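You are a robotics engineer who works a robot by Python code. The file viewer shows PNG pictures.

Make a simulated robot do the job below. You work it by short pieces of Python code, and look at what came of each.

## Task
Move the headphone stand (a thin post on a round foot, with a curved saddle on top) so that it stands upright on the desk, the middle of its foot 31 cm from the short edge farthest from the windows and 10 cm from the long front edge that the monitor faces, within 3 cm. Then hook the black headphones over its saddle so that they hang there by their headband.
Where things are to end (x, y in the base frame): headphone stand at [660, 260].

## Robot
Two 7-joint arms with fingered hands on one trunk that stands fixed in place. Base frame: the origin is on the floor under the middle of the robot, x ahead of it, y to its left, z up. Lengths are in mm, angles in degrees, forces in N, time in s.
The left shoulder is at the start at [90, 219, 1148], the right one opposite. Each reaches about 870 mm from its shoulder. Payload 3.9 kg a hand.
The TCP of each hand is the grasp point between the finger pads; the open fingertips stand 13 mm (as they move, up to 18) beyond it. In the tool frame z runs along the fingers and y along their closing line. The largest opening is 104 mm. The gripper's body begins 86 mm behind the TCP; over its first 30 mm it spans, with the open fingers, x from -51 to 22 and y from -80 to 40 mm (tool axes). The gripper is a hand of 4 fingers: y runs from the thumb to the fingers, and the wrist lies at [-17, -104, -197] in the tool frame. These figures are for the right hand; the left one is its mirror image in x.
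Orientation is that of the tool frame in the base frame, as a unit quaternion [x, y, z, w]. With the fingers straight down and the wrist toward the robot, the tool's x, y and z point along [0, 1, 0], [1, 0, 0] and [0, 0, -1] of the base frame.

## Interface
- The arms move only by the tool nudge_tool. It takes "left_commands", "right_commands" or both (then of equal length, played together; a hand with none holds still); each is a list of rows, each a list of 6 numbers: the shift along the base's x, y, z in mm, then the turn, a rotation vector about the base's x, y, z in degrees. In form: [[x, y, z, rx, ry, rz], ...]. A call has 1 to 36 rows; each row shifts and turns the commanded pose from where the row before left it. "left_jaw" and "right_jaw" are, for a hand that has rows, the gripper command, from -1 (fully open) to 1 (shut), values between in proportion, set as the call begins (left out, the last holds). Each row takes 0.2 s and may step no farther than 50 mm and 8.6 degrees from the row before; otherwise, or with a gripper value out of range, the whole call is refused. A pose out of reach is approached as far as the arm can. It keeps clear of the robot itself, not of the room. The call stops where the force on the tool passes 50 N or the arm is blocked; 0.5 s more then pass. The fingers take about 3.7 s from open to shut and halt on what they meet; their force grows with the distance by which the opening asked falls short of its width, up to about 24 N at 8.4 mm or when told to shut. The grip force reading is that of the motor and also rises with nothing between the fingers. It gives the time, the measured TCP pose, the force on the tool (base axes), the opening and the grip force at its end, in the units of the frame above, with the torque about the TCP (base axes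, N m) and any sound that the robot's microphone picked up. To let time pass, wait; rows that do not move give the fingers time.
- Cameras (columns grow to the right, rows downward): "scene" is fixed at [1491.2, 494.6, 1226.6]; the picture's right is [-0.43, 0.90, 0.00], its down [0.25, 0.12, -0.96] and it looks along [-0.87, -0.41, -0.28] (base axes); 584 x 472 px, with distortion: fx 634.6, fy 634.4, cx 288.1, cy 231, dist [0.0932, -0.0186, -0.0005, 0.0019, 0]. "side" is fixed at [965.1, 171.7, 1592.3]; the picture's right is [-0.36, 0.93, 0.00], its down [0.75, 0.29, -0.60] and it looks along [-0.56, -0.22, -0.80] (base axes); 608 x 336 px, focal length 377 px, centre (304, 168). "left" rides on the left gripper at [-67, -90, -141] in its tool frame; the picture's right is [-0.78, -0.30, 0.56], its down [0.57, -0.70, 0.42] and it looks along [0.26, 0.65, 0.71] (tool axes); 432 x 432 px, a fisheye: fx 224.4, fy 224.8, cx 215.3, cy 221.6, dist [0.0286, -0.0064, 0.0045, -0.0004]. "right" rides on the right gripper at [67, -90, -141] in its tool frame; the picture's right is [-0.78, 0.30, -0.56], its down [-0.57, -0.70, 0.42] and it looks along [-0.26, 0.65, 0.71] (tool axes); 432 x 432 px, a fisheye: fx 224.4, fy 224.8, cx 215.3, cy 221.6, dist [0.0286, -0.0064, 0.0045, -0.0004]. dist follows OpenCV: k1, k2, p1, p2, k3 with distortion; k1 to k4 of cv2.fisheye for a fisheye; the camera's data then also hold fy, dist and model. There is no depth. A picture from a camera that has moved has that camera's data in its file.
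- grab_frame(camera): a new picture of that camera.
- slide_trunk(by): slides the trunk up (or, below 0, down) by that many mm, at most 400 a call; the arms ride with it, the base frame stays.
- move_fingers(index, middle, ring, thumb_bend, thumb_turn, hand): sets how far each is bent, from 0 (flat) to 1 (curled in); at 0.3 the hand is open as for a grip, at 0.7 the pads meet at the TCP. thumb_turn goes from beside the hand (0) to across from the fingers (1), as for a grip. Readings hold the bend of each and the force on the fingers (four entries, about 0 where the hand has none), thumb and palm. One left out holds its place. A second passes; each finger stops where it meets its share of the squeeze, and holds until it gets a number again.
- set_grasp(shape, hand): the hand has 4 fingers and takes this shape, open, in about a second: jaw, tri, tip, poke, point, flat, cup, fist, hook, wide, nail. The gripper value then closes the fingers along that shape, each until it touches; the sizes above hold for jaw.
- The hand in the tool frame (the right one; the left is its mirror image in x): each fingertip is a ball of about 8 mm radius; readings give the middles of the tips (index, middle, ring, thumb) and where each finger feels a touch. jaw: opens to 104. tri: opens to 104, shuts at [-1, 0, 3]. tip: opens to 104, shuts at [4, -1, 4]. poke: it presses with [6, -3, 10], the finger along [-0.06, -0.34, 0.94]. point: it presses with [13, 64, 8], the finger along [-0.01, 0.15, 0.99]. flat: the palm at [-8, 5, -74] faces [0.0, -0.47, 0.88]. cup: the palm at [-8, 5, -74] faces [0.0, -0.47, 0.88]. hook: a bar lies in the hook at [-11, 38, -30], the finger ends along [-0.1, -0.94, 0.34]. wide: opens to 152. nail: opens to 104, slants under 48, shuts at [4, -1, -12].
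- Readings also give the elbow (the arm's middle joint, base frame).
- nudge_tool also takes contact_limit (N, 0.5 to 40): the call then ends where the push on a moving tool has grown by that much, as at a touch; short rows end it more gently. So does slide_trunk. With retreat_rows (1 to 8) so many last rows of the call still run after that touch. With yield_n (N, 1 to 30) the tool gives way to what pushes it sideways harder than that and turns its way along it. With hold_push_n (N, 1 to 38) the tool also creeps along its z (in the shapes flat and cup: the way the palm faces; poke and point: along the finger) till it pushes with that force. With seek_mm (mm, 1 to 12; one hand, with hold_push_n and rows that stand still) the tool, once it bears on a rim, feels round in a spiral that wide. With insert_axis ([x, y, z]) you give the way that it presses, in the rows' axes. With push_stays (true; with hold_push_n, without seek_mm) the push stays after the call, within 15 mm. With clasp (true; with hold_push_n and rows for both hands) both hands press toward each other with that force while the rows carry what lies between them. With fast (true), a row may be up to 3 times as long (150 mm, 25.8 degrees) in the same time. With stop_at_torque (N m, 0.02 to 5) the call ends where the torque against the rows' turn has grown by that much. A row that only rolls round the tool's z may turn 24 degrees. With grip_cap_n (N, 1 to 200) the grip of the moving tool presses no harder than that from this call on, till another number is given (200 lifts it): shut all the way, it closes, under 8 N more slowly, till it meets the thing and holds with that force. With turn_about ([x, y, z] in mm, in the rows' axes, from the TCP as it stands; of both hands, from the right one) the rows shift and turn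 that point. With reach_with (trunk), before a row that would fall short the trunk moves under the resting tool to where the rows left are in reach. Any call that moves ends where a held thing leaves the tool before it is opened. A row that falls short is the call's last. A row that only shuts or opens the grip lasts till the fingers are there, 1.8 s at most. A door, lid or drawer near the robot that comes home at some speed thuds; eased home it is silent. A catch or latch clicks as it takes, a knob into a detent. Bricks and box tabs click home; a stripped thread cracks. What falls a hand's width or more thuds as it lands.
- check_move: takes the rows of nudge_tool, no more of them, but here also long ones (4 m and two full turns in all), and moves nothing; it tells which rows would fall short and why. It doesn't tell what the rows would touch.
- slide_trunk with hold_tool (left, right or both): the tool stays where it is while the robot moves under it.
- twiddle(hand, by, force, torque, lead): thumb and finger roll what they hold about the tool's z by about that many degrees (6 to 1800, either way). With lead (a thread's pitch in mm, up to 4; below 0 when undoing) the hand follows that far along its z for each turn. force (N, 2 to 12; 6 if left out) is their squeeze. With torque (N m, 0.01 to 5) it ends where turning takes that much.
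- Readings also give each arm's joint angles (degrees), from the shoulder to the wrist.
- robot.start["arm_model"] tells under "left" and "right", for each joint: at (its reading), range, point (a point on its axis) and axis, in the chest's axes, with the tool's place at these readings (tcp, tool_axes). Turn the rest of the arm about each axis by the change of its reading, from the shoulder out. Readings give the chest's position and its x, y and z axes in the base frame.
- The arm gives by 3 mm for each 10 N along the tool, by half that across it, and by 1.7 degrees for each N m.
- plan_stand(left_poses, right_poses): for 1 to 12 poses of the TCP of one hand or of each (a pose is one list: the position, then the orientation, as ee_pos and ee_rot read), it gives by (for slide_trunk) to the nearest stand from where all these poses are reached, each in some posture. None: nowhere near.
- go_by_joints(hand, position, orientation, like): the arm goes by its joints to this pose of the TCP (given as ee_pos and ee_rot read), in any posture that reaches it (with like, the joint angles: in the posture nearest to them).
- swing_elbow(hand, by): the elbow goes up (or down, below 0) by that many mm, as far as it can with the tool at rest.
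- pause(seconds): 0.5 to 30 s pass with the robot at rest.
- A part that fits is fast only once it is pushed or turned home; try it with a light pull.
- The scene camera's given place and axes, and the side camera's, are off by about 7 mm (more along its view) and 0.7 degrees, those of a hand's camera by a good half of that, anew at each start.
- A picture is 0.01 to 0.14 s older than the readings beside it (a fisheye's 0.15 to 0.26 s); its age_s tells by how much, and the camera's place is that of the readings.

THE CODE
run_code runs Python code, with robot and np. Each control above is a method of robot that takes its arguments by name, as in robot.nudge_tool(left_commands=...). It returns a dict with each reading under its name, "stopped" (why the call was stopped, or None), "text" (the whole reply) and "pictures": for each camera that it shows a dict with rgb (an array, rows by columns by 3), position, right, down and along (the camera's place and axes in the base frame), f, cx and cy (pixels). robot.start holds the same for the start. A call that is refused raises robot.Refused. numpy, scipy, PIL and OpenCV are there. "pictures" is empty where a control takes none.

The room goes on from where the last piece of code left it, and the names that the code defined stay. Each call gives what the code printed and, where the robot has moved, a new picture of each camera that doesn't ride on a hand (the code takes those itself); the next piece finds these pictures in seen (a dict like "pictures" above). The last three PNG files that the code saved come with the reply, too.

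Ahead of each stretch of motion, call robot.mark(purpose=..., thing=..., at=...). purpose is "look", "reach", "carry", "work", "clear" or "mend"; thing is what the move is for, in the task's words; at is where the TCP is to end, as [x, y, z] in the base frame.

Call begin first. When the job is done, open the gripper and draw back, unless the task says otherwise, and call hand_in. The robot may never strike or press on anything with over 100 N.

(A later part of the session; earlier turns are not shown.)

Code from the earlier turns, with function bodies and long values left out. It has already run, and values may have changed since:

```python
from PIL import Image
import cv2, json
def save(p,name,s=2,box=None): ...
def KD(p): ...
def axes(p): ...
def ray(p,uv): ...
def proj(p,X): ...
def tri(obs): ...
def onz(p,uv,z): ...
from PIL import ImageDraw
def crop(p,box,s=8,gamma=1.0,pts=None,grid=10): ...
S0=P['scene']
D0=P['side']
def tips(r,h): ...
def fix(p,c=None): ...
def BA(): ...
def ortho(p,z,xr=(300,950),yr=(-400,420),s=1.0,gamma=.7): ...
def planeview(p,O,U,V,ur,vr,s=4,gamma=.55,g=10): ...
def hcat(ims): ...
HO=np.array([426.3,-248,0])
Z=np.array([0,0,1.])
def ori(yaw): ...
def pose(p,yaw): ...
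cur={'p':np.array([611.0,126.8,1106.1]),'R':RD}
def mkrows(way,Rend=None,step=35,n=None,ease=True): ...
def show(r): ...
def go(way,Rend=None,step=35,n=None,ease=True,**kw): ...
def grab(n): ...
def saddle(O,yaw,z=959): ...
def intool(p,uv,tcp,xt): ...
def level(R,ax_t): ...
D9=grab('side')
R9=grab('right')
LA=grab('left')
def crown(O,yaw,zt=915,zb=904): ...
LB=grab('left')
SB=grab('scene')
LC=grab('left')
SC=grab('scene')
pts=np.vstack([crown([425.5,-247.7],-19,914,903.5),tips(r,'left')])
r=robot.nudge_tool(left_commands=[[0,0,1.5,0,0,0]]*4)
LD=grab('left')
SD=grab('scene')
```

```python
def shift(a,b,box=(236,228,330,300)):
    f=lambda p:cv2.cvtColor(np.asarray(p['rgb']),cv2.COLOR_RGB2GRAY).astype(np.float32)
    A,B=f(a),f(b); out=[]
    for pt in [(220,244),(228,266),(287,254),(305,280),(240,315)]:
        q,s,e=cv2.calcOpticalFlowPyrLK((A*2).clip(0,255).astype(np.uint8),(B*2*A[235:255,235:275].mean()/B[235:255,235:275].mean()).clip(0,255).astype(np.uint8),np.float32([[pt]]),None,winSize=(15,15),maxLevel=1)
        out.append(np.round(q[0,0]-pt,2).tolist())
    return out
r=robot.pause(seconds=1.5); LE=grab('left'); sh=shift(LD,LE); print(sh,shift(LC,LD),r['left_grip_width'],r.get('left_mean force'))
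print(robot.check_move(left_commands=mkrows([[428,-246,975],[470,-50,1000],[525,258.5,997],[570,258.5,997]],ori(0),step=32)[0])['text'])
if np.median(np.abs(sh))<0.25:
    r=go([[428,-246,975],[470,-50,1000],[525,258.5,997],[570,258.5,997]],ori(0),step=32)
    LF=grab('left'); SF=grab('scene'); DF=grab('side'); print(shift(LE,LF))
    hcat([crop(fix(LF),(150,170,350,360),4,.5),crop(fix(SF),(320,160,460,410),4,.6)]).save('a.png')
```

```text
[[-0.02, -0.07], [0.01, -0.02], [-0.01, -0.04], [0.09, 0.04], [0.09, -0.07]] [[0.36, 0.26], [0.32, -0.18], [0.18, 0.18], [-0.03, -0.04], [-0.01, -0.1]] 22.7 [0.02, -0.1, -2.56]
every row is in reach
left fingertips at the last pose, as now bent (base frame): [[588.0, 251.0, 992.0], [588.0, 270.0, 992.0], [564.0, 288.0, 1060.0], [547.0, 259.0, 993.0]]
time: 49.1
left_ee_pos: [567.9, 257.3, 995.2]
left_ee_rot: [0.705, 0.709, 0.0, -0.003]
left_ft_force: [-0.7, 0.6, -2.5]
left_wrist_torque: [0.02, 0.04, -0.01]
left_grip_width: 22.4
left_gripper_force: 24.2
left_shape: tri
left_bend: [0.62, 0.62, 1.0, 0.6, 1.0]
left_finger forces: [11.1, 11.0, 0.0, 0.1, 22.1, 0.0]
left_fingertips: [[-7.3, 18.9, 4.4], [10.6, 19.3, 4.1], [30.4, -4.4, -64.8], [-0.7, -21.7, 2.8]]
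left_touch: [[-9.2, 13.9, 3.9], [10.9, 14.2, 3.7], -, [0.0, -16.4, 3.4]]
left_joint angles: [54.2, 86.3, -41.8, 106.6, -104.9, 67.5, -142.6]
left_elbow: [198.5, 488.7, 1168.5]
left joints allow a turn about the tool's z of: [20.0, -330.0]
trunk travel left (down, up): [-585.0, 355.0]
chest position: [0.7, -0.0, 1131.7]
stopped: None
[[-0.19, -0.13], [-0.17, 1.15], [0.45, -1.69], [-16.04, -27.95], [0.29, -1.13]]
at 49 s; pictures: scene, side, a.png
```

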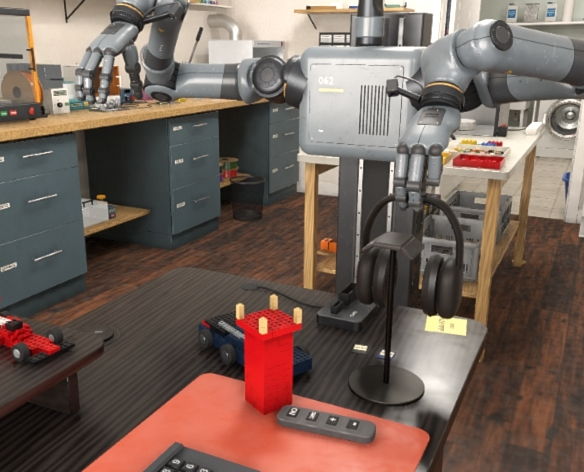

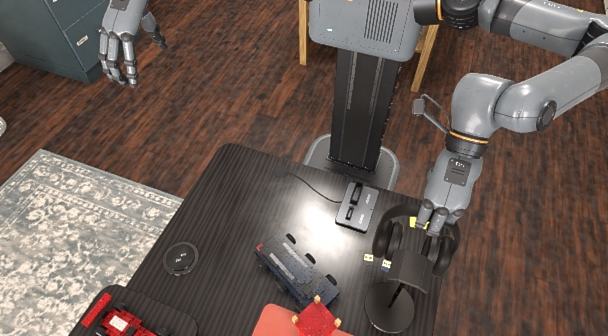

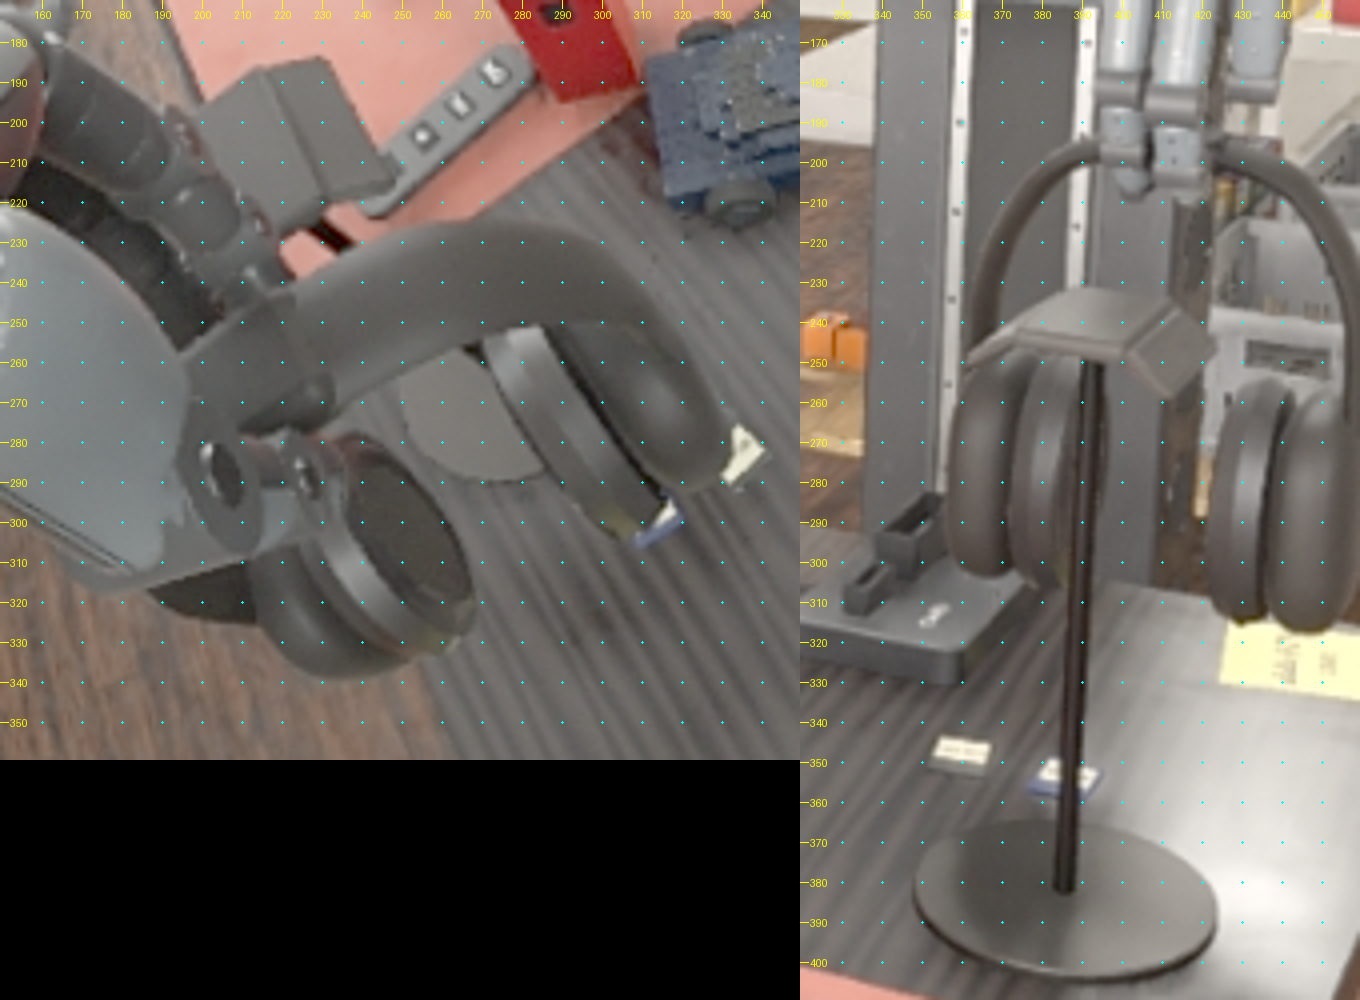

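```python
im=planeview(fix(SF),[567,258.5,0],[0,1,0],Z,(-100,100),(800,1030),s=4)
d=ImageDraw.Draw(im); f=lambda u,z:((u+100)*4,(1030-z)*4)
d.line([f(-36,942),f(-20,958),f(20,958),f(36,942)],fill='lime',width=2); d.line([f(0,958),f(0,800)],fill='lime',width=30)
hcat([im,crop(fix(DF),(355,190,470,336),6,.5)]).save('a.png')
```

```text
at 49 s; pictures: a.png
```

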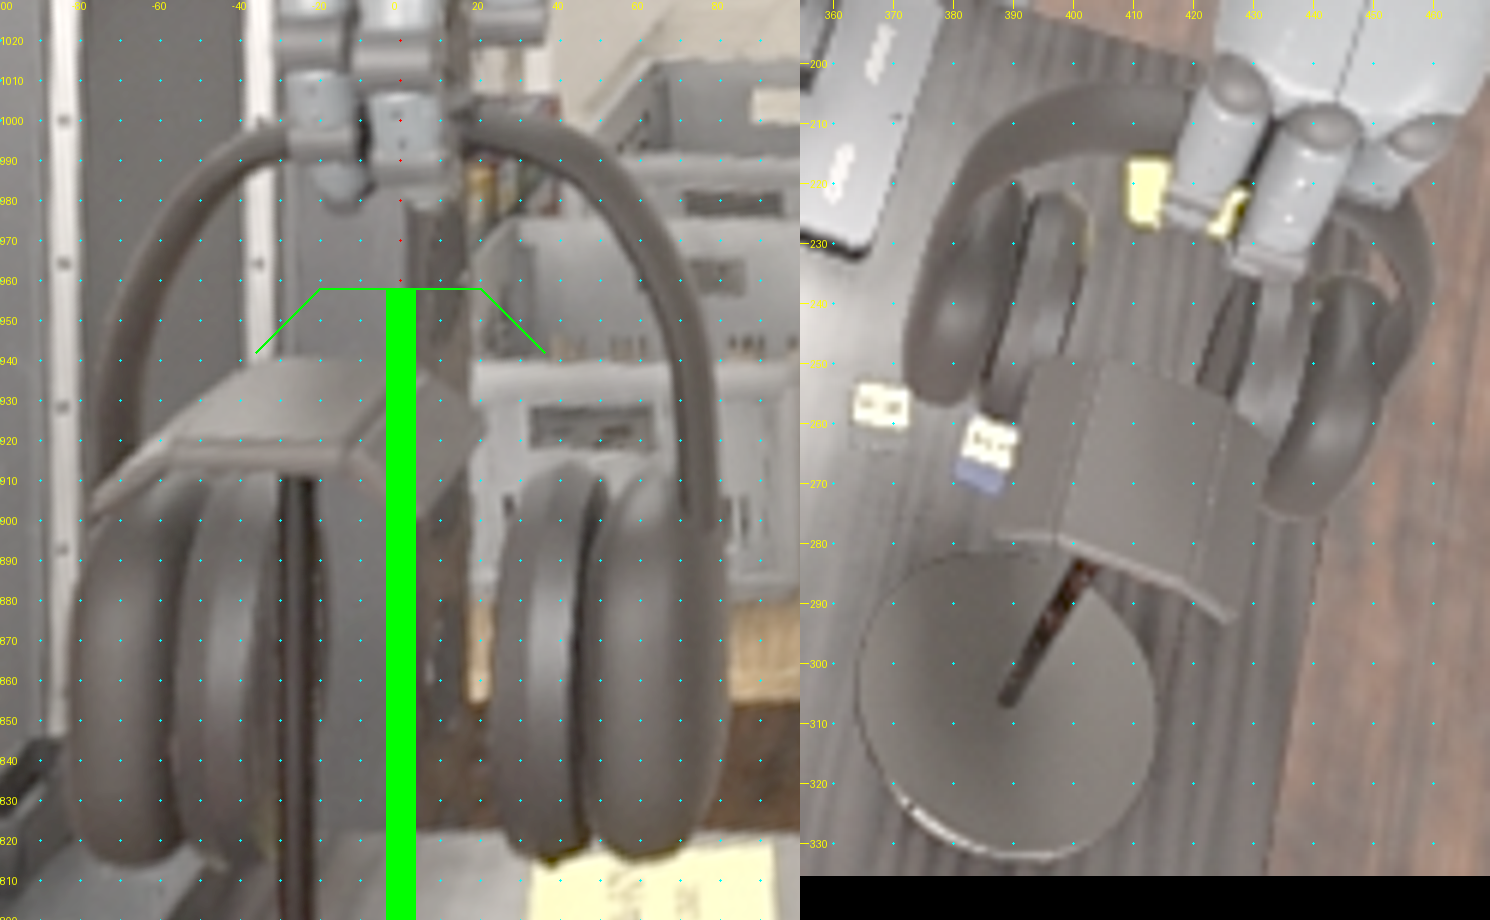

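```python
r=go([[661,258.3,997],[661,258.3,979]],step=18)
r=robot.nudge_tool(left_commands=[[0,0,-2,0,0,0]]*8,contact_limit=2.5); show(r)
cur['p']=np.array(r['left_ee_pos'])
LG=grab('left'); SG=grab('scene'); DG=grab('side'); RG=grab('right')
pts=np.vstack([saddle([659,258.5],0,958)])
hcat([crop(fix(LG),(160,190,340,350),5,.5,pts),crop(fix(SG),(335,190,455,350),6,.6)]).save('a.png')
crop(fix(DG),(355,210,470,336),7,.5).save('b.png')
```

```text
time: 51.0
left_ee_pos: [659.5, 258.8, 977.4]
left_ee_rot: [0.706, 0.708, 0.0, -0.004]
left_ft_force: [-0.3, 1.3, -2.5]
left_wrist_torque: [0.01, 0.02, -0.01]
left_grip_width: 22.6
left_gripper_force: 23.8
left_shape: tri
left_bend: [0.62, 0.62, 1.0, 0.6, 1.0]
left_finger forces: [10.8, 11.6, 0.0, 0.0, 22.4, 0.0]
left_fingertips: [[-7.3, 18.9, 4.4], [10.6, 19.3, 4.1], [30.4, -4.4, -64.8], [0.1, -21.7, 3.4]]
left_touch: [[-9.1, 13.8, 3.6], [11.3, 13.5, 4.0], -, [-0.3, -15.8, 3.1]]
left_joint angles: [60.9, 70.3, -46.4, 85.2, -110.5, 67.4, -151.6]
left_elbow: [264.6, 451.6, 1136.5]
left joints allow a turn about the tool's z of: [10.0, -130.0]
trunk travel left (down, up): [-585.0, 355.0]
chest position: [0.7, 0.1, 1131.7]
stopped: None
time: 52.5
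left_ee_pos: [660.2, 258.5, 972.9]
left_ee_rot: [0.706, 0.708, 0.001, -0.003]
left_ft_force: [0.6, 0.3, -1.5]
left_wrist_torque: [0.01, 0.02, 0.03]
left_grip_width: 22.5
left_gripper_force: 23.7
left_shape: tri
left_bend: [0.62, 0.62, 1.0, 0.6, 1.0]
left_finger forces: [11.0, 11.9, 0.0, 0.0, 23.3, 0.1]
left_fingertips: [[-7.3, 18.9, 4.4], [10.6, 19.3, 4.1], [30.4, -4.4, -64.8], [0.1, -21.7, 3.4]]
left_touch: [[-9.1, 14.4, 4.0], [10.8, 13.9, 3.6], -, [-0.4, -15.8, 2.7]]
left_joint angles: [60.6, 70.0, -46.6, 85.1, -110.8, 66.8, -151.4]
left_elbow: [265.7, 448.3, 1132.6]
left joints allow a turn about the tool's z of: [10.0, -130.0]
trunk travel left (down, up): [-585.0, 355.0]
chest position: [0.6, -0.0, 1131.6]
stopped in row 5 (left hand): the force on the tool changed by as much as was asked; the commanded pose now lies on the row's line, as far along as the tool got
stopped: stopped in row 5 (left hand): the force on the tool changed by as much as was asked; the commanded pose now lies on the row's line, as far along as the tool got
at 52 s; pictures: scene, side, a.png, b.png
```

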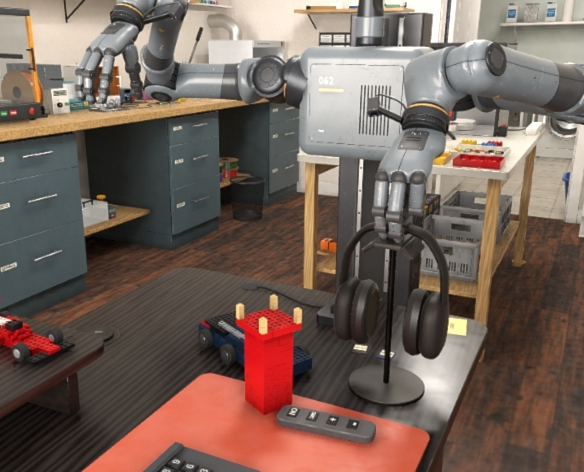

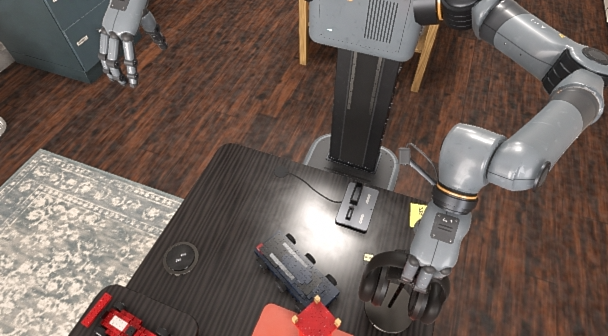

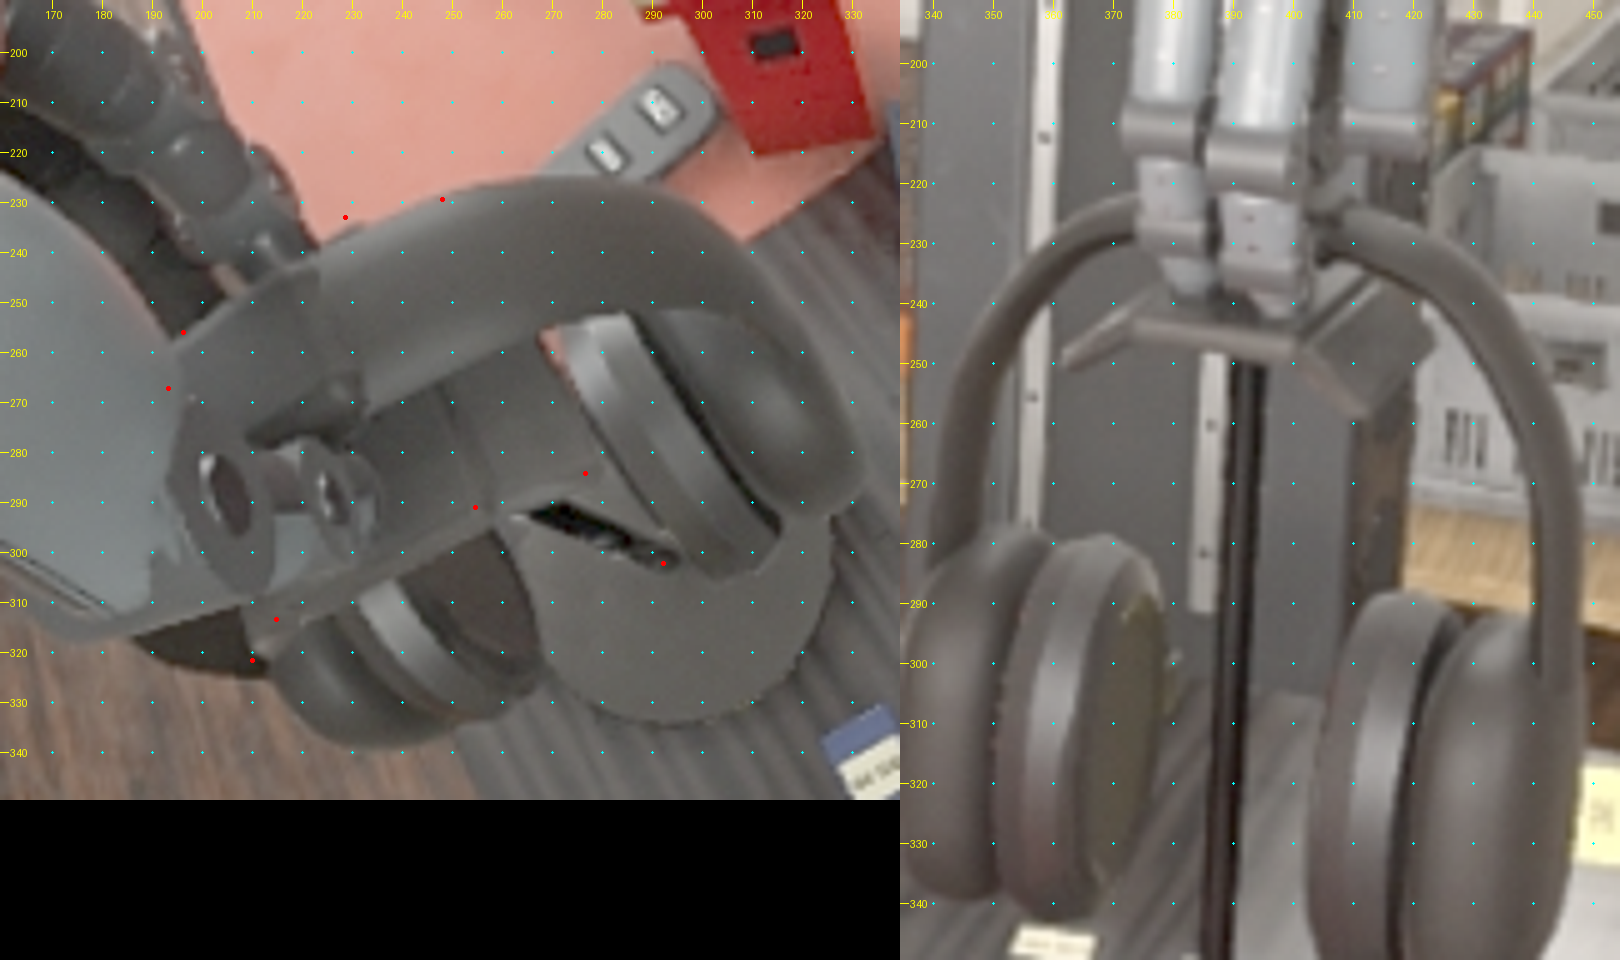

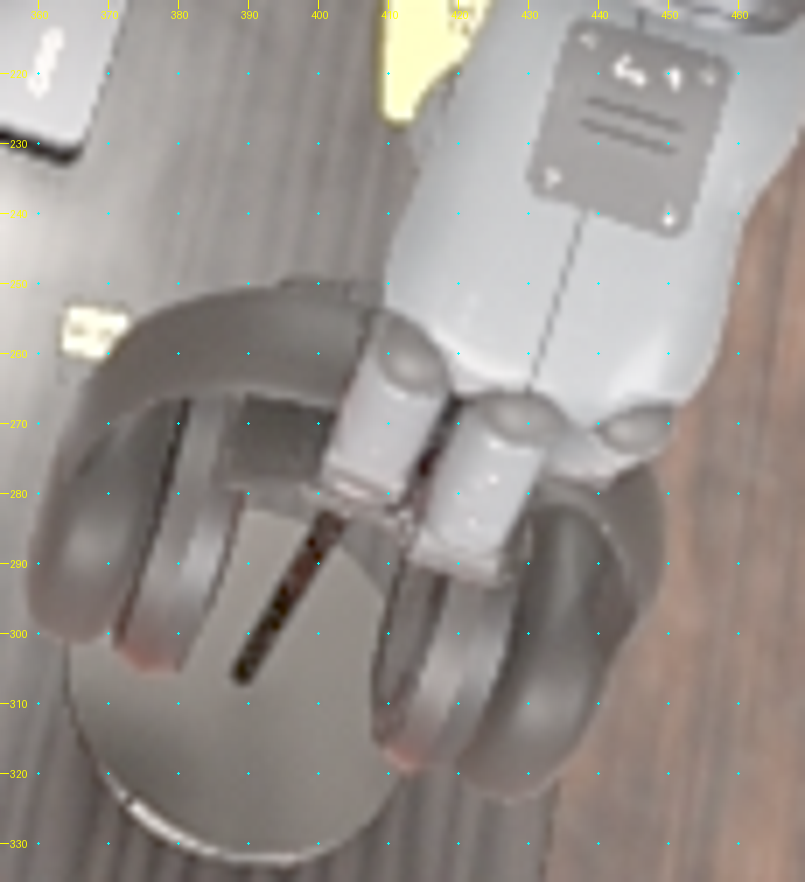

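```python
robot.mark(purpose='clear',thing='black headphones',at=[590,258,1090])
r=robot.nudge_tool(left_commands=[[0]*6]*3,grip_cap_n=1); print(r['left_ft_force'],r['left_finger forces'],r['left_grip_width'],r['stopped'])
r=robot.nudge_tool(left_commands=[[0]*6],left_jaw=0.05,grip_cap_n=200); show(r)
LH=grab('left'); SH=grab('scene'); DH=grab('side')
hcat([crop(fix(LH),(160,190,340,350),5,.5),crop(fix(SH),(325,190,455,410),4,.6)]).save('a.png')
```

```text
[-0.5, 0.9, -0.3] [2.5, 2.5, 0.1, 0.1, 4.0, 0.0] 23.6 None
time: 55.1
left_ee_pos: [659.5, 257.8, 973.2]
left_ee_rot: [0.705, 0.709, 0.002, -0.004]
left_ft_force: [-0.5, -0.1, 0.6]
left_mean force: [-0.03, -0.18, -0.18]
left_wrist_torque: [-0.02, -0.01, -0.04]
left_grip_width: 49.3
left_gripper_force: 0.0
left_shape: tri
left_bend: [0.51, 0.51, 0.95, 0.51, 1.0]
left_finger forces: [0.0, 0.0, 0.1, 0.0, 0.0, 0.0]
left_fingertips: [[-9.8, 33.6, 3.6], [11.0, 32.7, 4.0], [30.2, -7.8, -54.9], [0.3, -34.1, 3.5]]
left_joint angles: [60.5, 70.1, -46.6, 85.3, -110.9, 66.8, -151.3]
left_elbow: [265.9, 449.2, 1132.9]
left joints allow a turn about the tool's z of: [10.0, -130.0]
trunk travel left (down, up): [-585.0, 355.0]
chest position: [0.4, -0.1, 1131.7]
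stopped: None
at 55 s; pictures: scene, side, a.png
```

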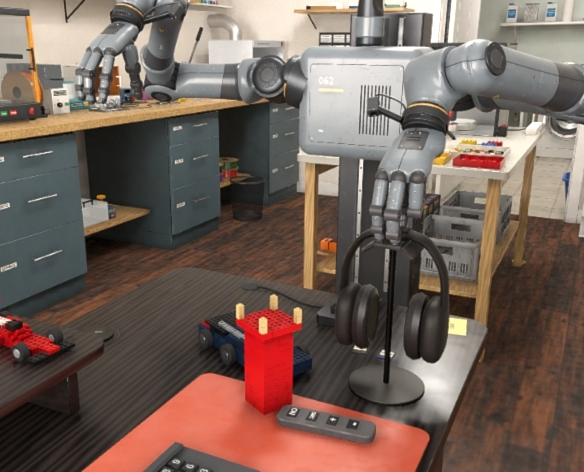

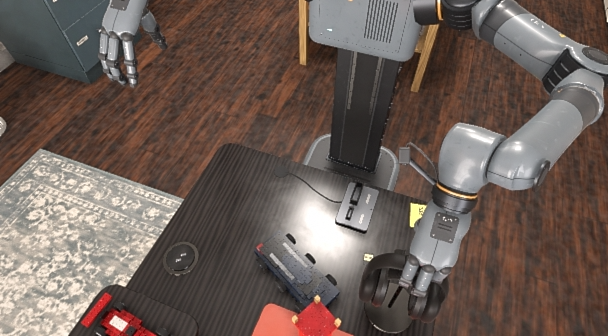

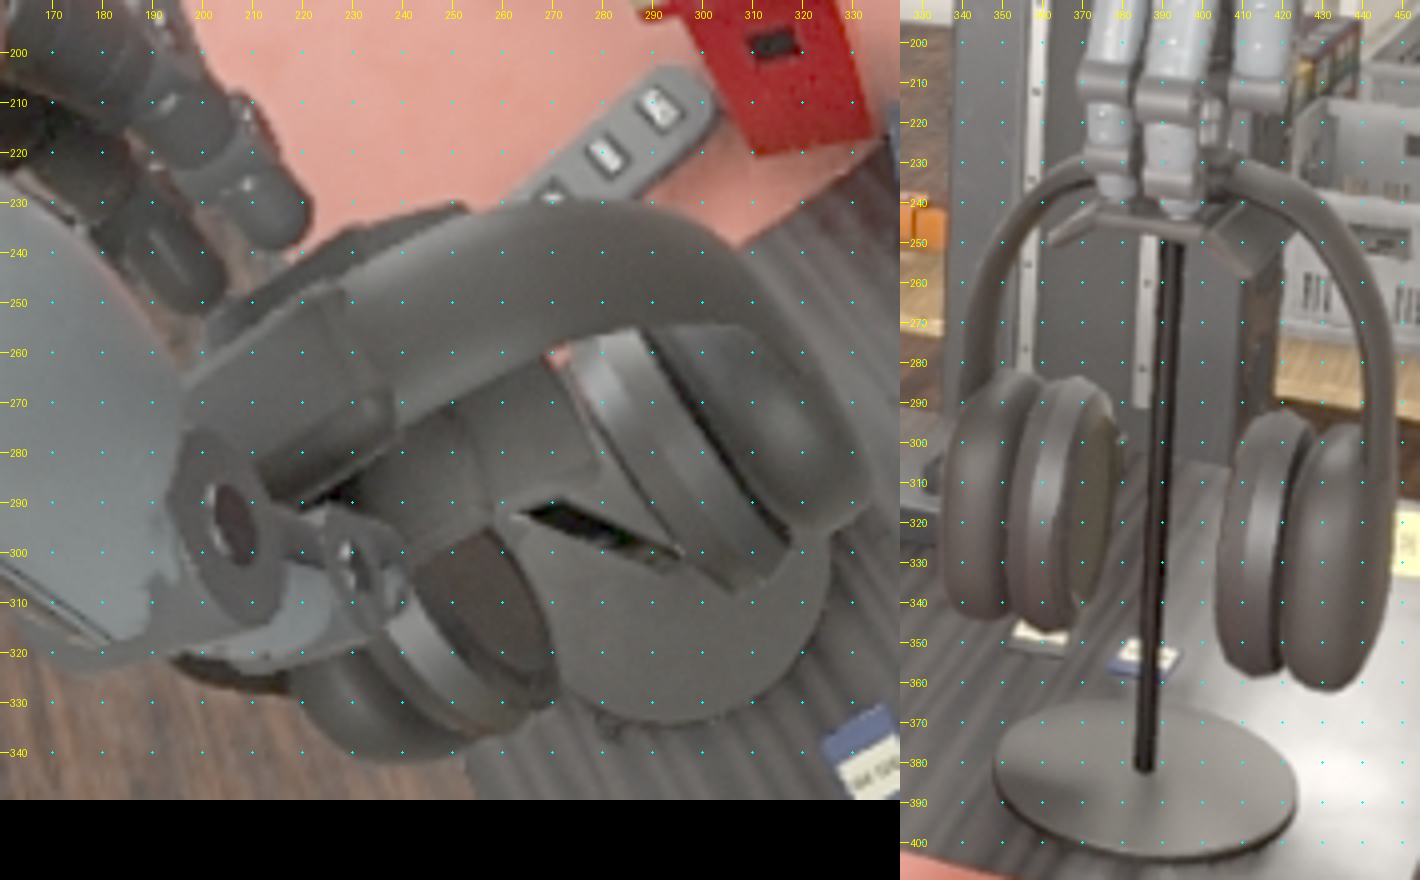

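```python
cur['p']=np.array(r['left_ee_pos'])
r=go([[659.5,257.8,1060],[590,245,1100]],step=24,left_jaw=-1)
r=robot.pause(seconds=2)
SI=grab('scene'); DI=grab('side'); LI=grab('left')
pts=np.array([[660,260,736]])
hcat([crop(fix(SI),(325,205,460,410),5,.6,pts),crop(fix(DI),(345,230,465,336),7,.55,pts)]).save('a.png')
print(tri([(fix(SI),(385.5,381.8)),(fix(DI),(389,306.3))]))
def diff(a,b):
    A=np.asarray(a['rgb']).astype(float);B=np.asarray(b['rgb']).astype(float); B*=np.median(A)/np.median(B)
    return Image.fromarray((np.abs(A-B)*3).clip(0,255).astype(np.uint8))
hcat([diff(S0,SI),diff(D0,DI)]).save('b.png')
```

```text
time: 57.4
left_ee_pos: [590.2, 245.8, 1100.0]
left_ee_rot: [0.706, 0.709, 0.002, -0.003]
left_ft_force: [0.2, -0.4, -0.6]
left_wrist_torque: [0.01, -0.01, 0.01]
left_grip_width: 102.8
left_gripper_force: 0.0
left_shape: tri
left_bend: [0.31, 0.3, 0.95, 0.3, 0.98]
left_finger forces: [0.1, 0.0, 0.0, 0.0, 0.1, 0.0]
left_fingertips: [[-11.7, 58.0, 3.1], [11.0, 59.8, 4.1], [30.2, -7.8, -54.9], [-0.2, -59.7, 1.0]]
left_joint angles: [68.1, 79.9, -40.0, 96.3, -101.7, 81.1, -147.9]
left_elbow: [235.6, 466.2, 1184.8]
left joints allow a turn about the tool's z of: [20.0, -140.0]
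trunk travel left (down, up): [-585.0, 355.0]
chest position: [0.4, -0.1, 1131.7]
stopped: None
(array([658.7, 258.2, 735.8]), [0.1, 0.1])
at 59 s; pictures: scene, side, a.png, b.png
```

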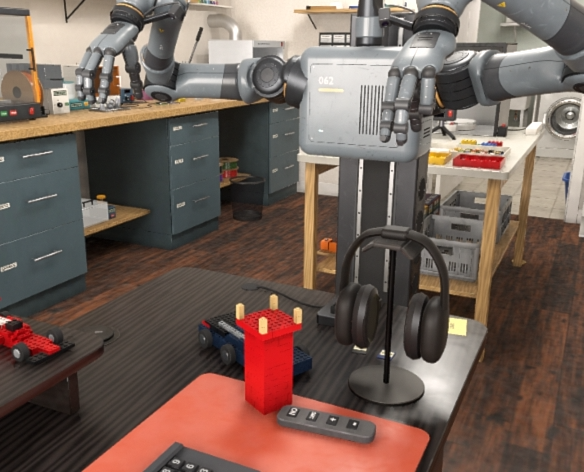

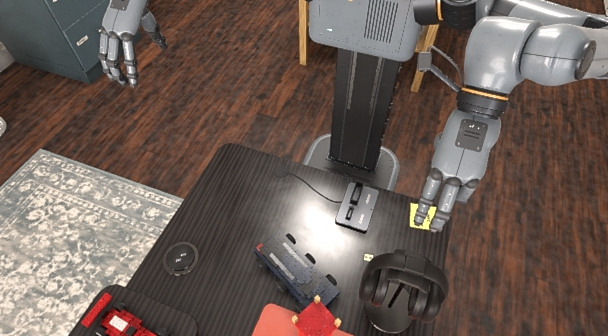

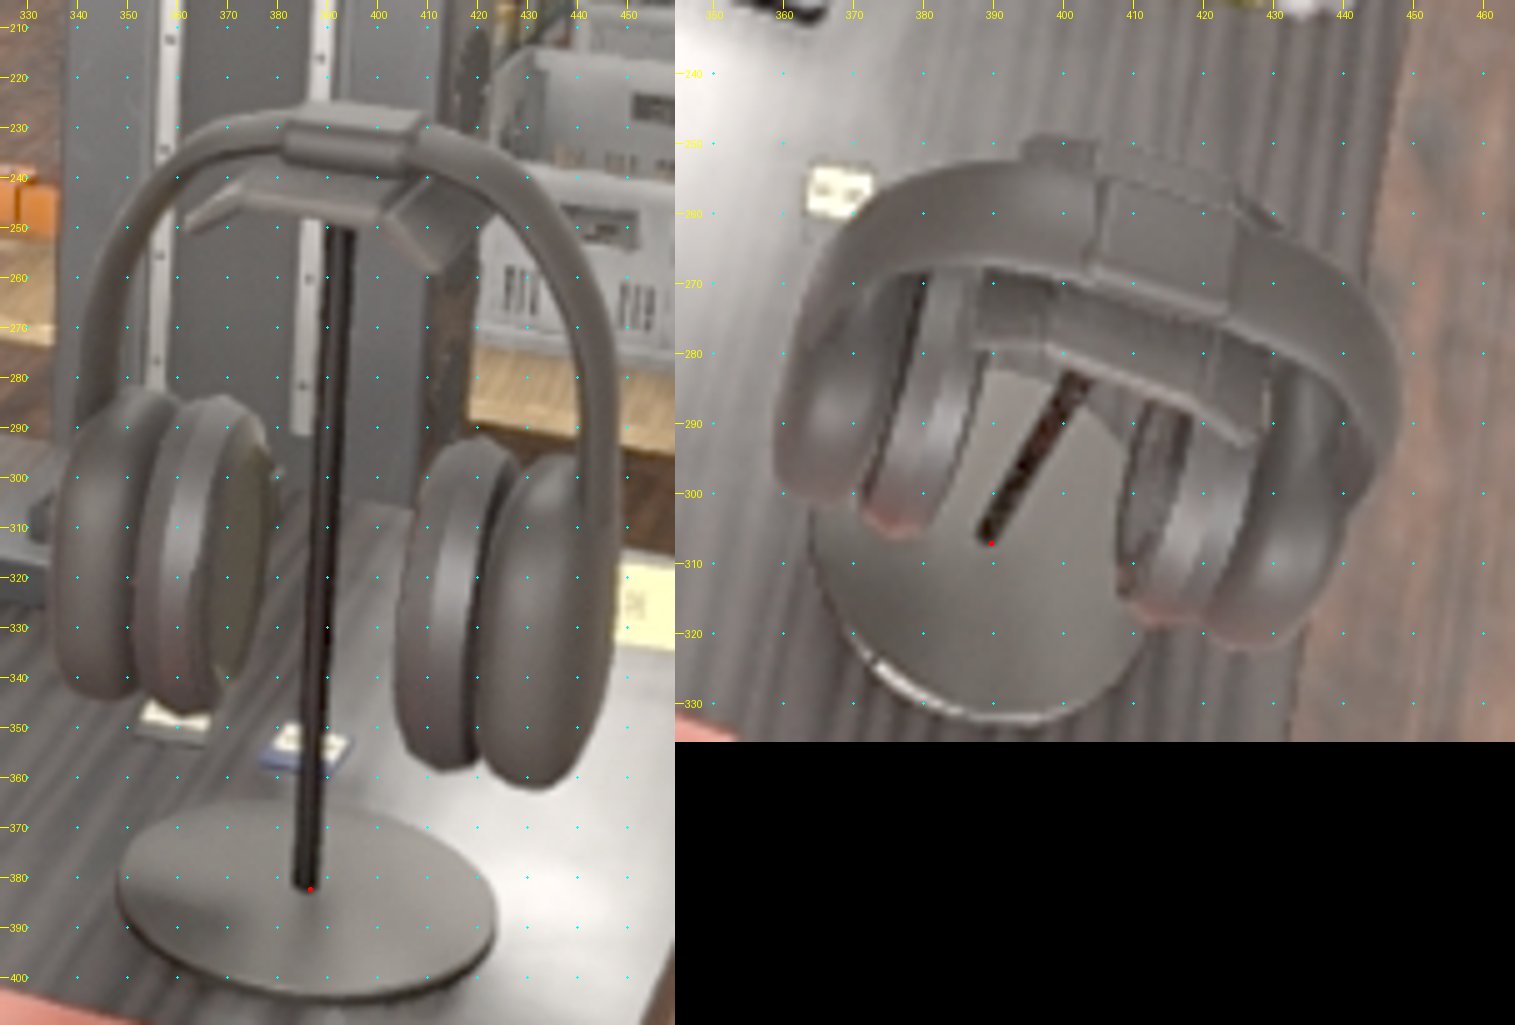

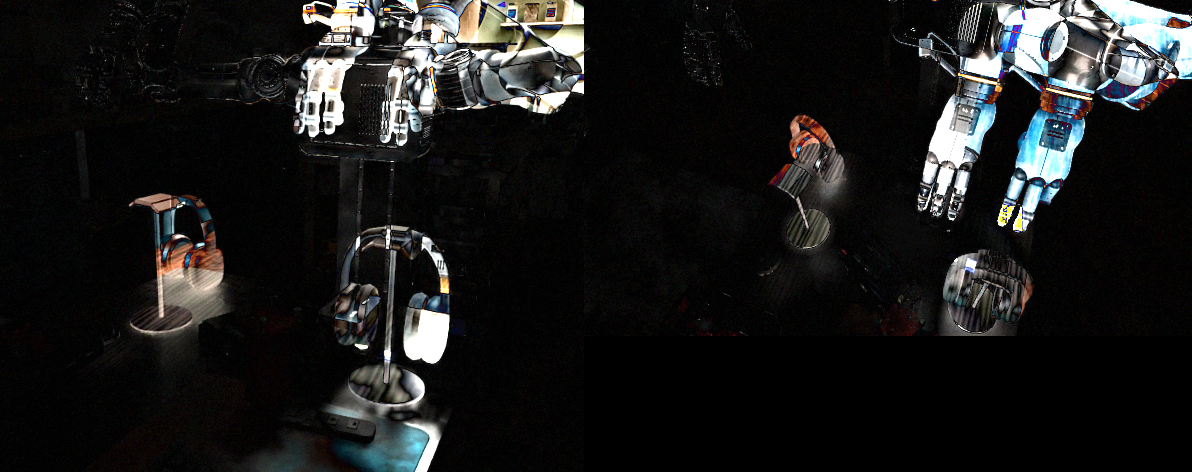

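Request:
hand_in()

```text
Handed in.
```

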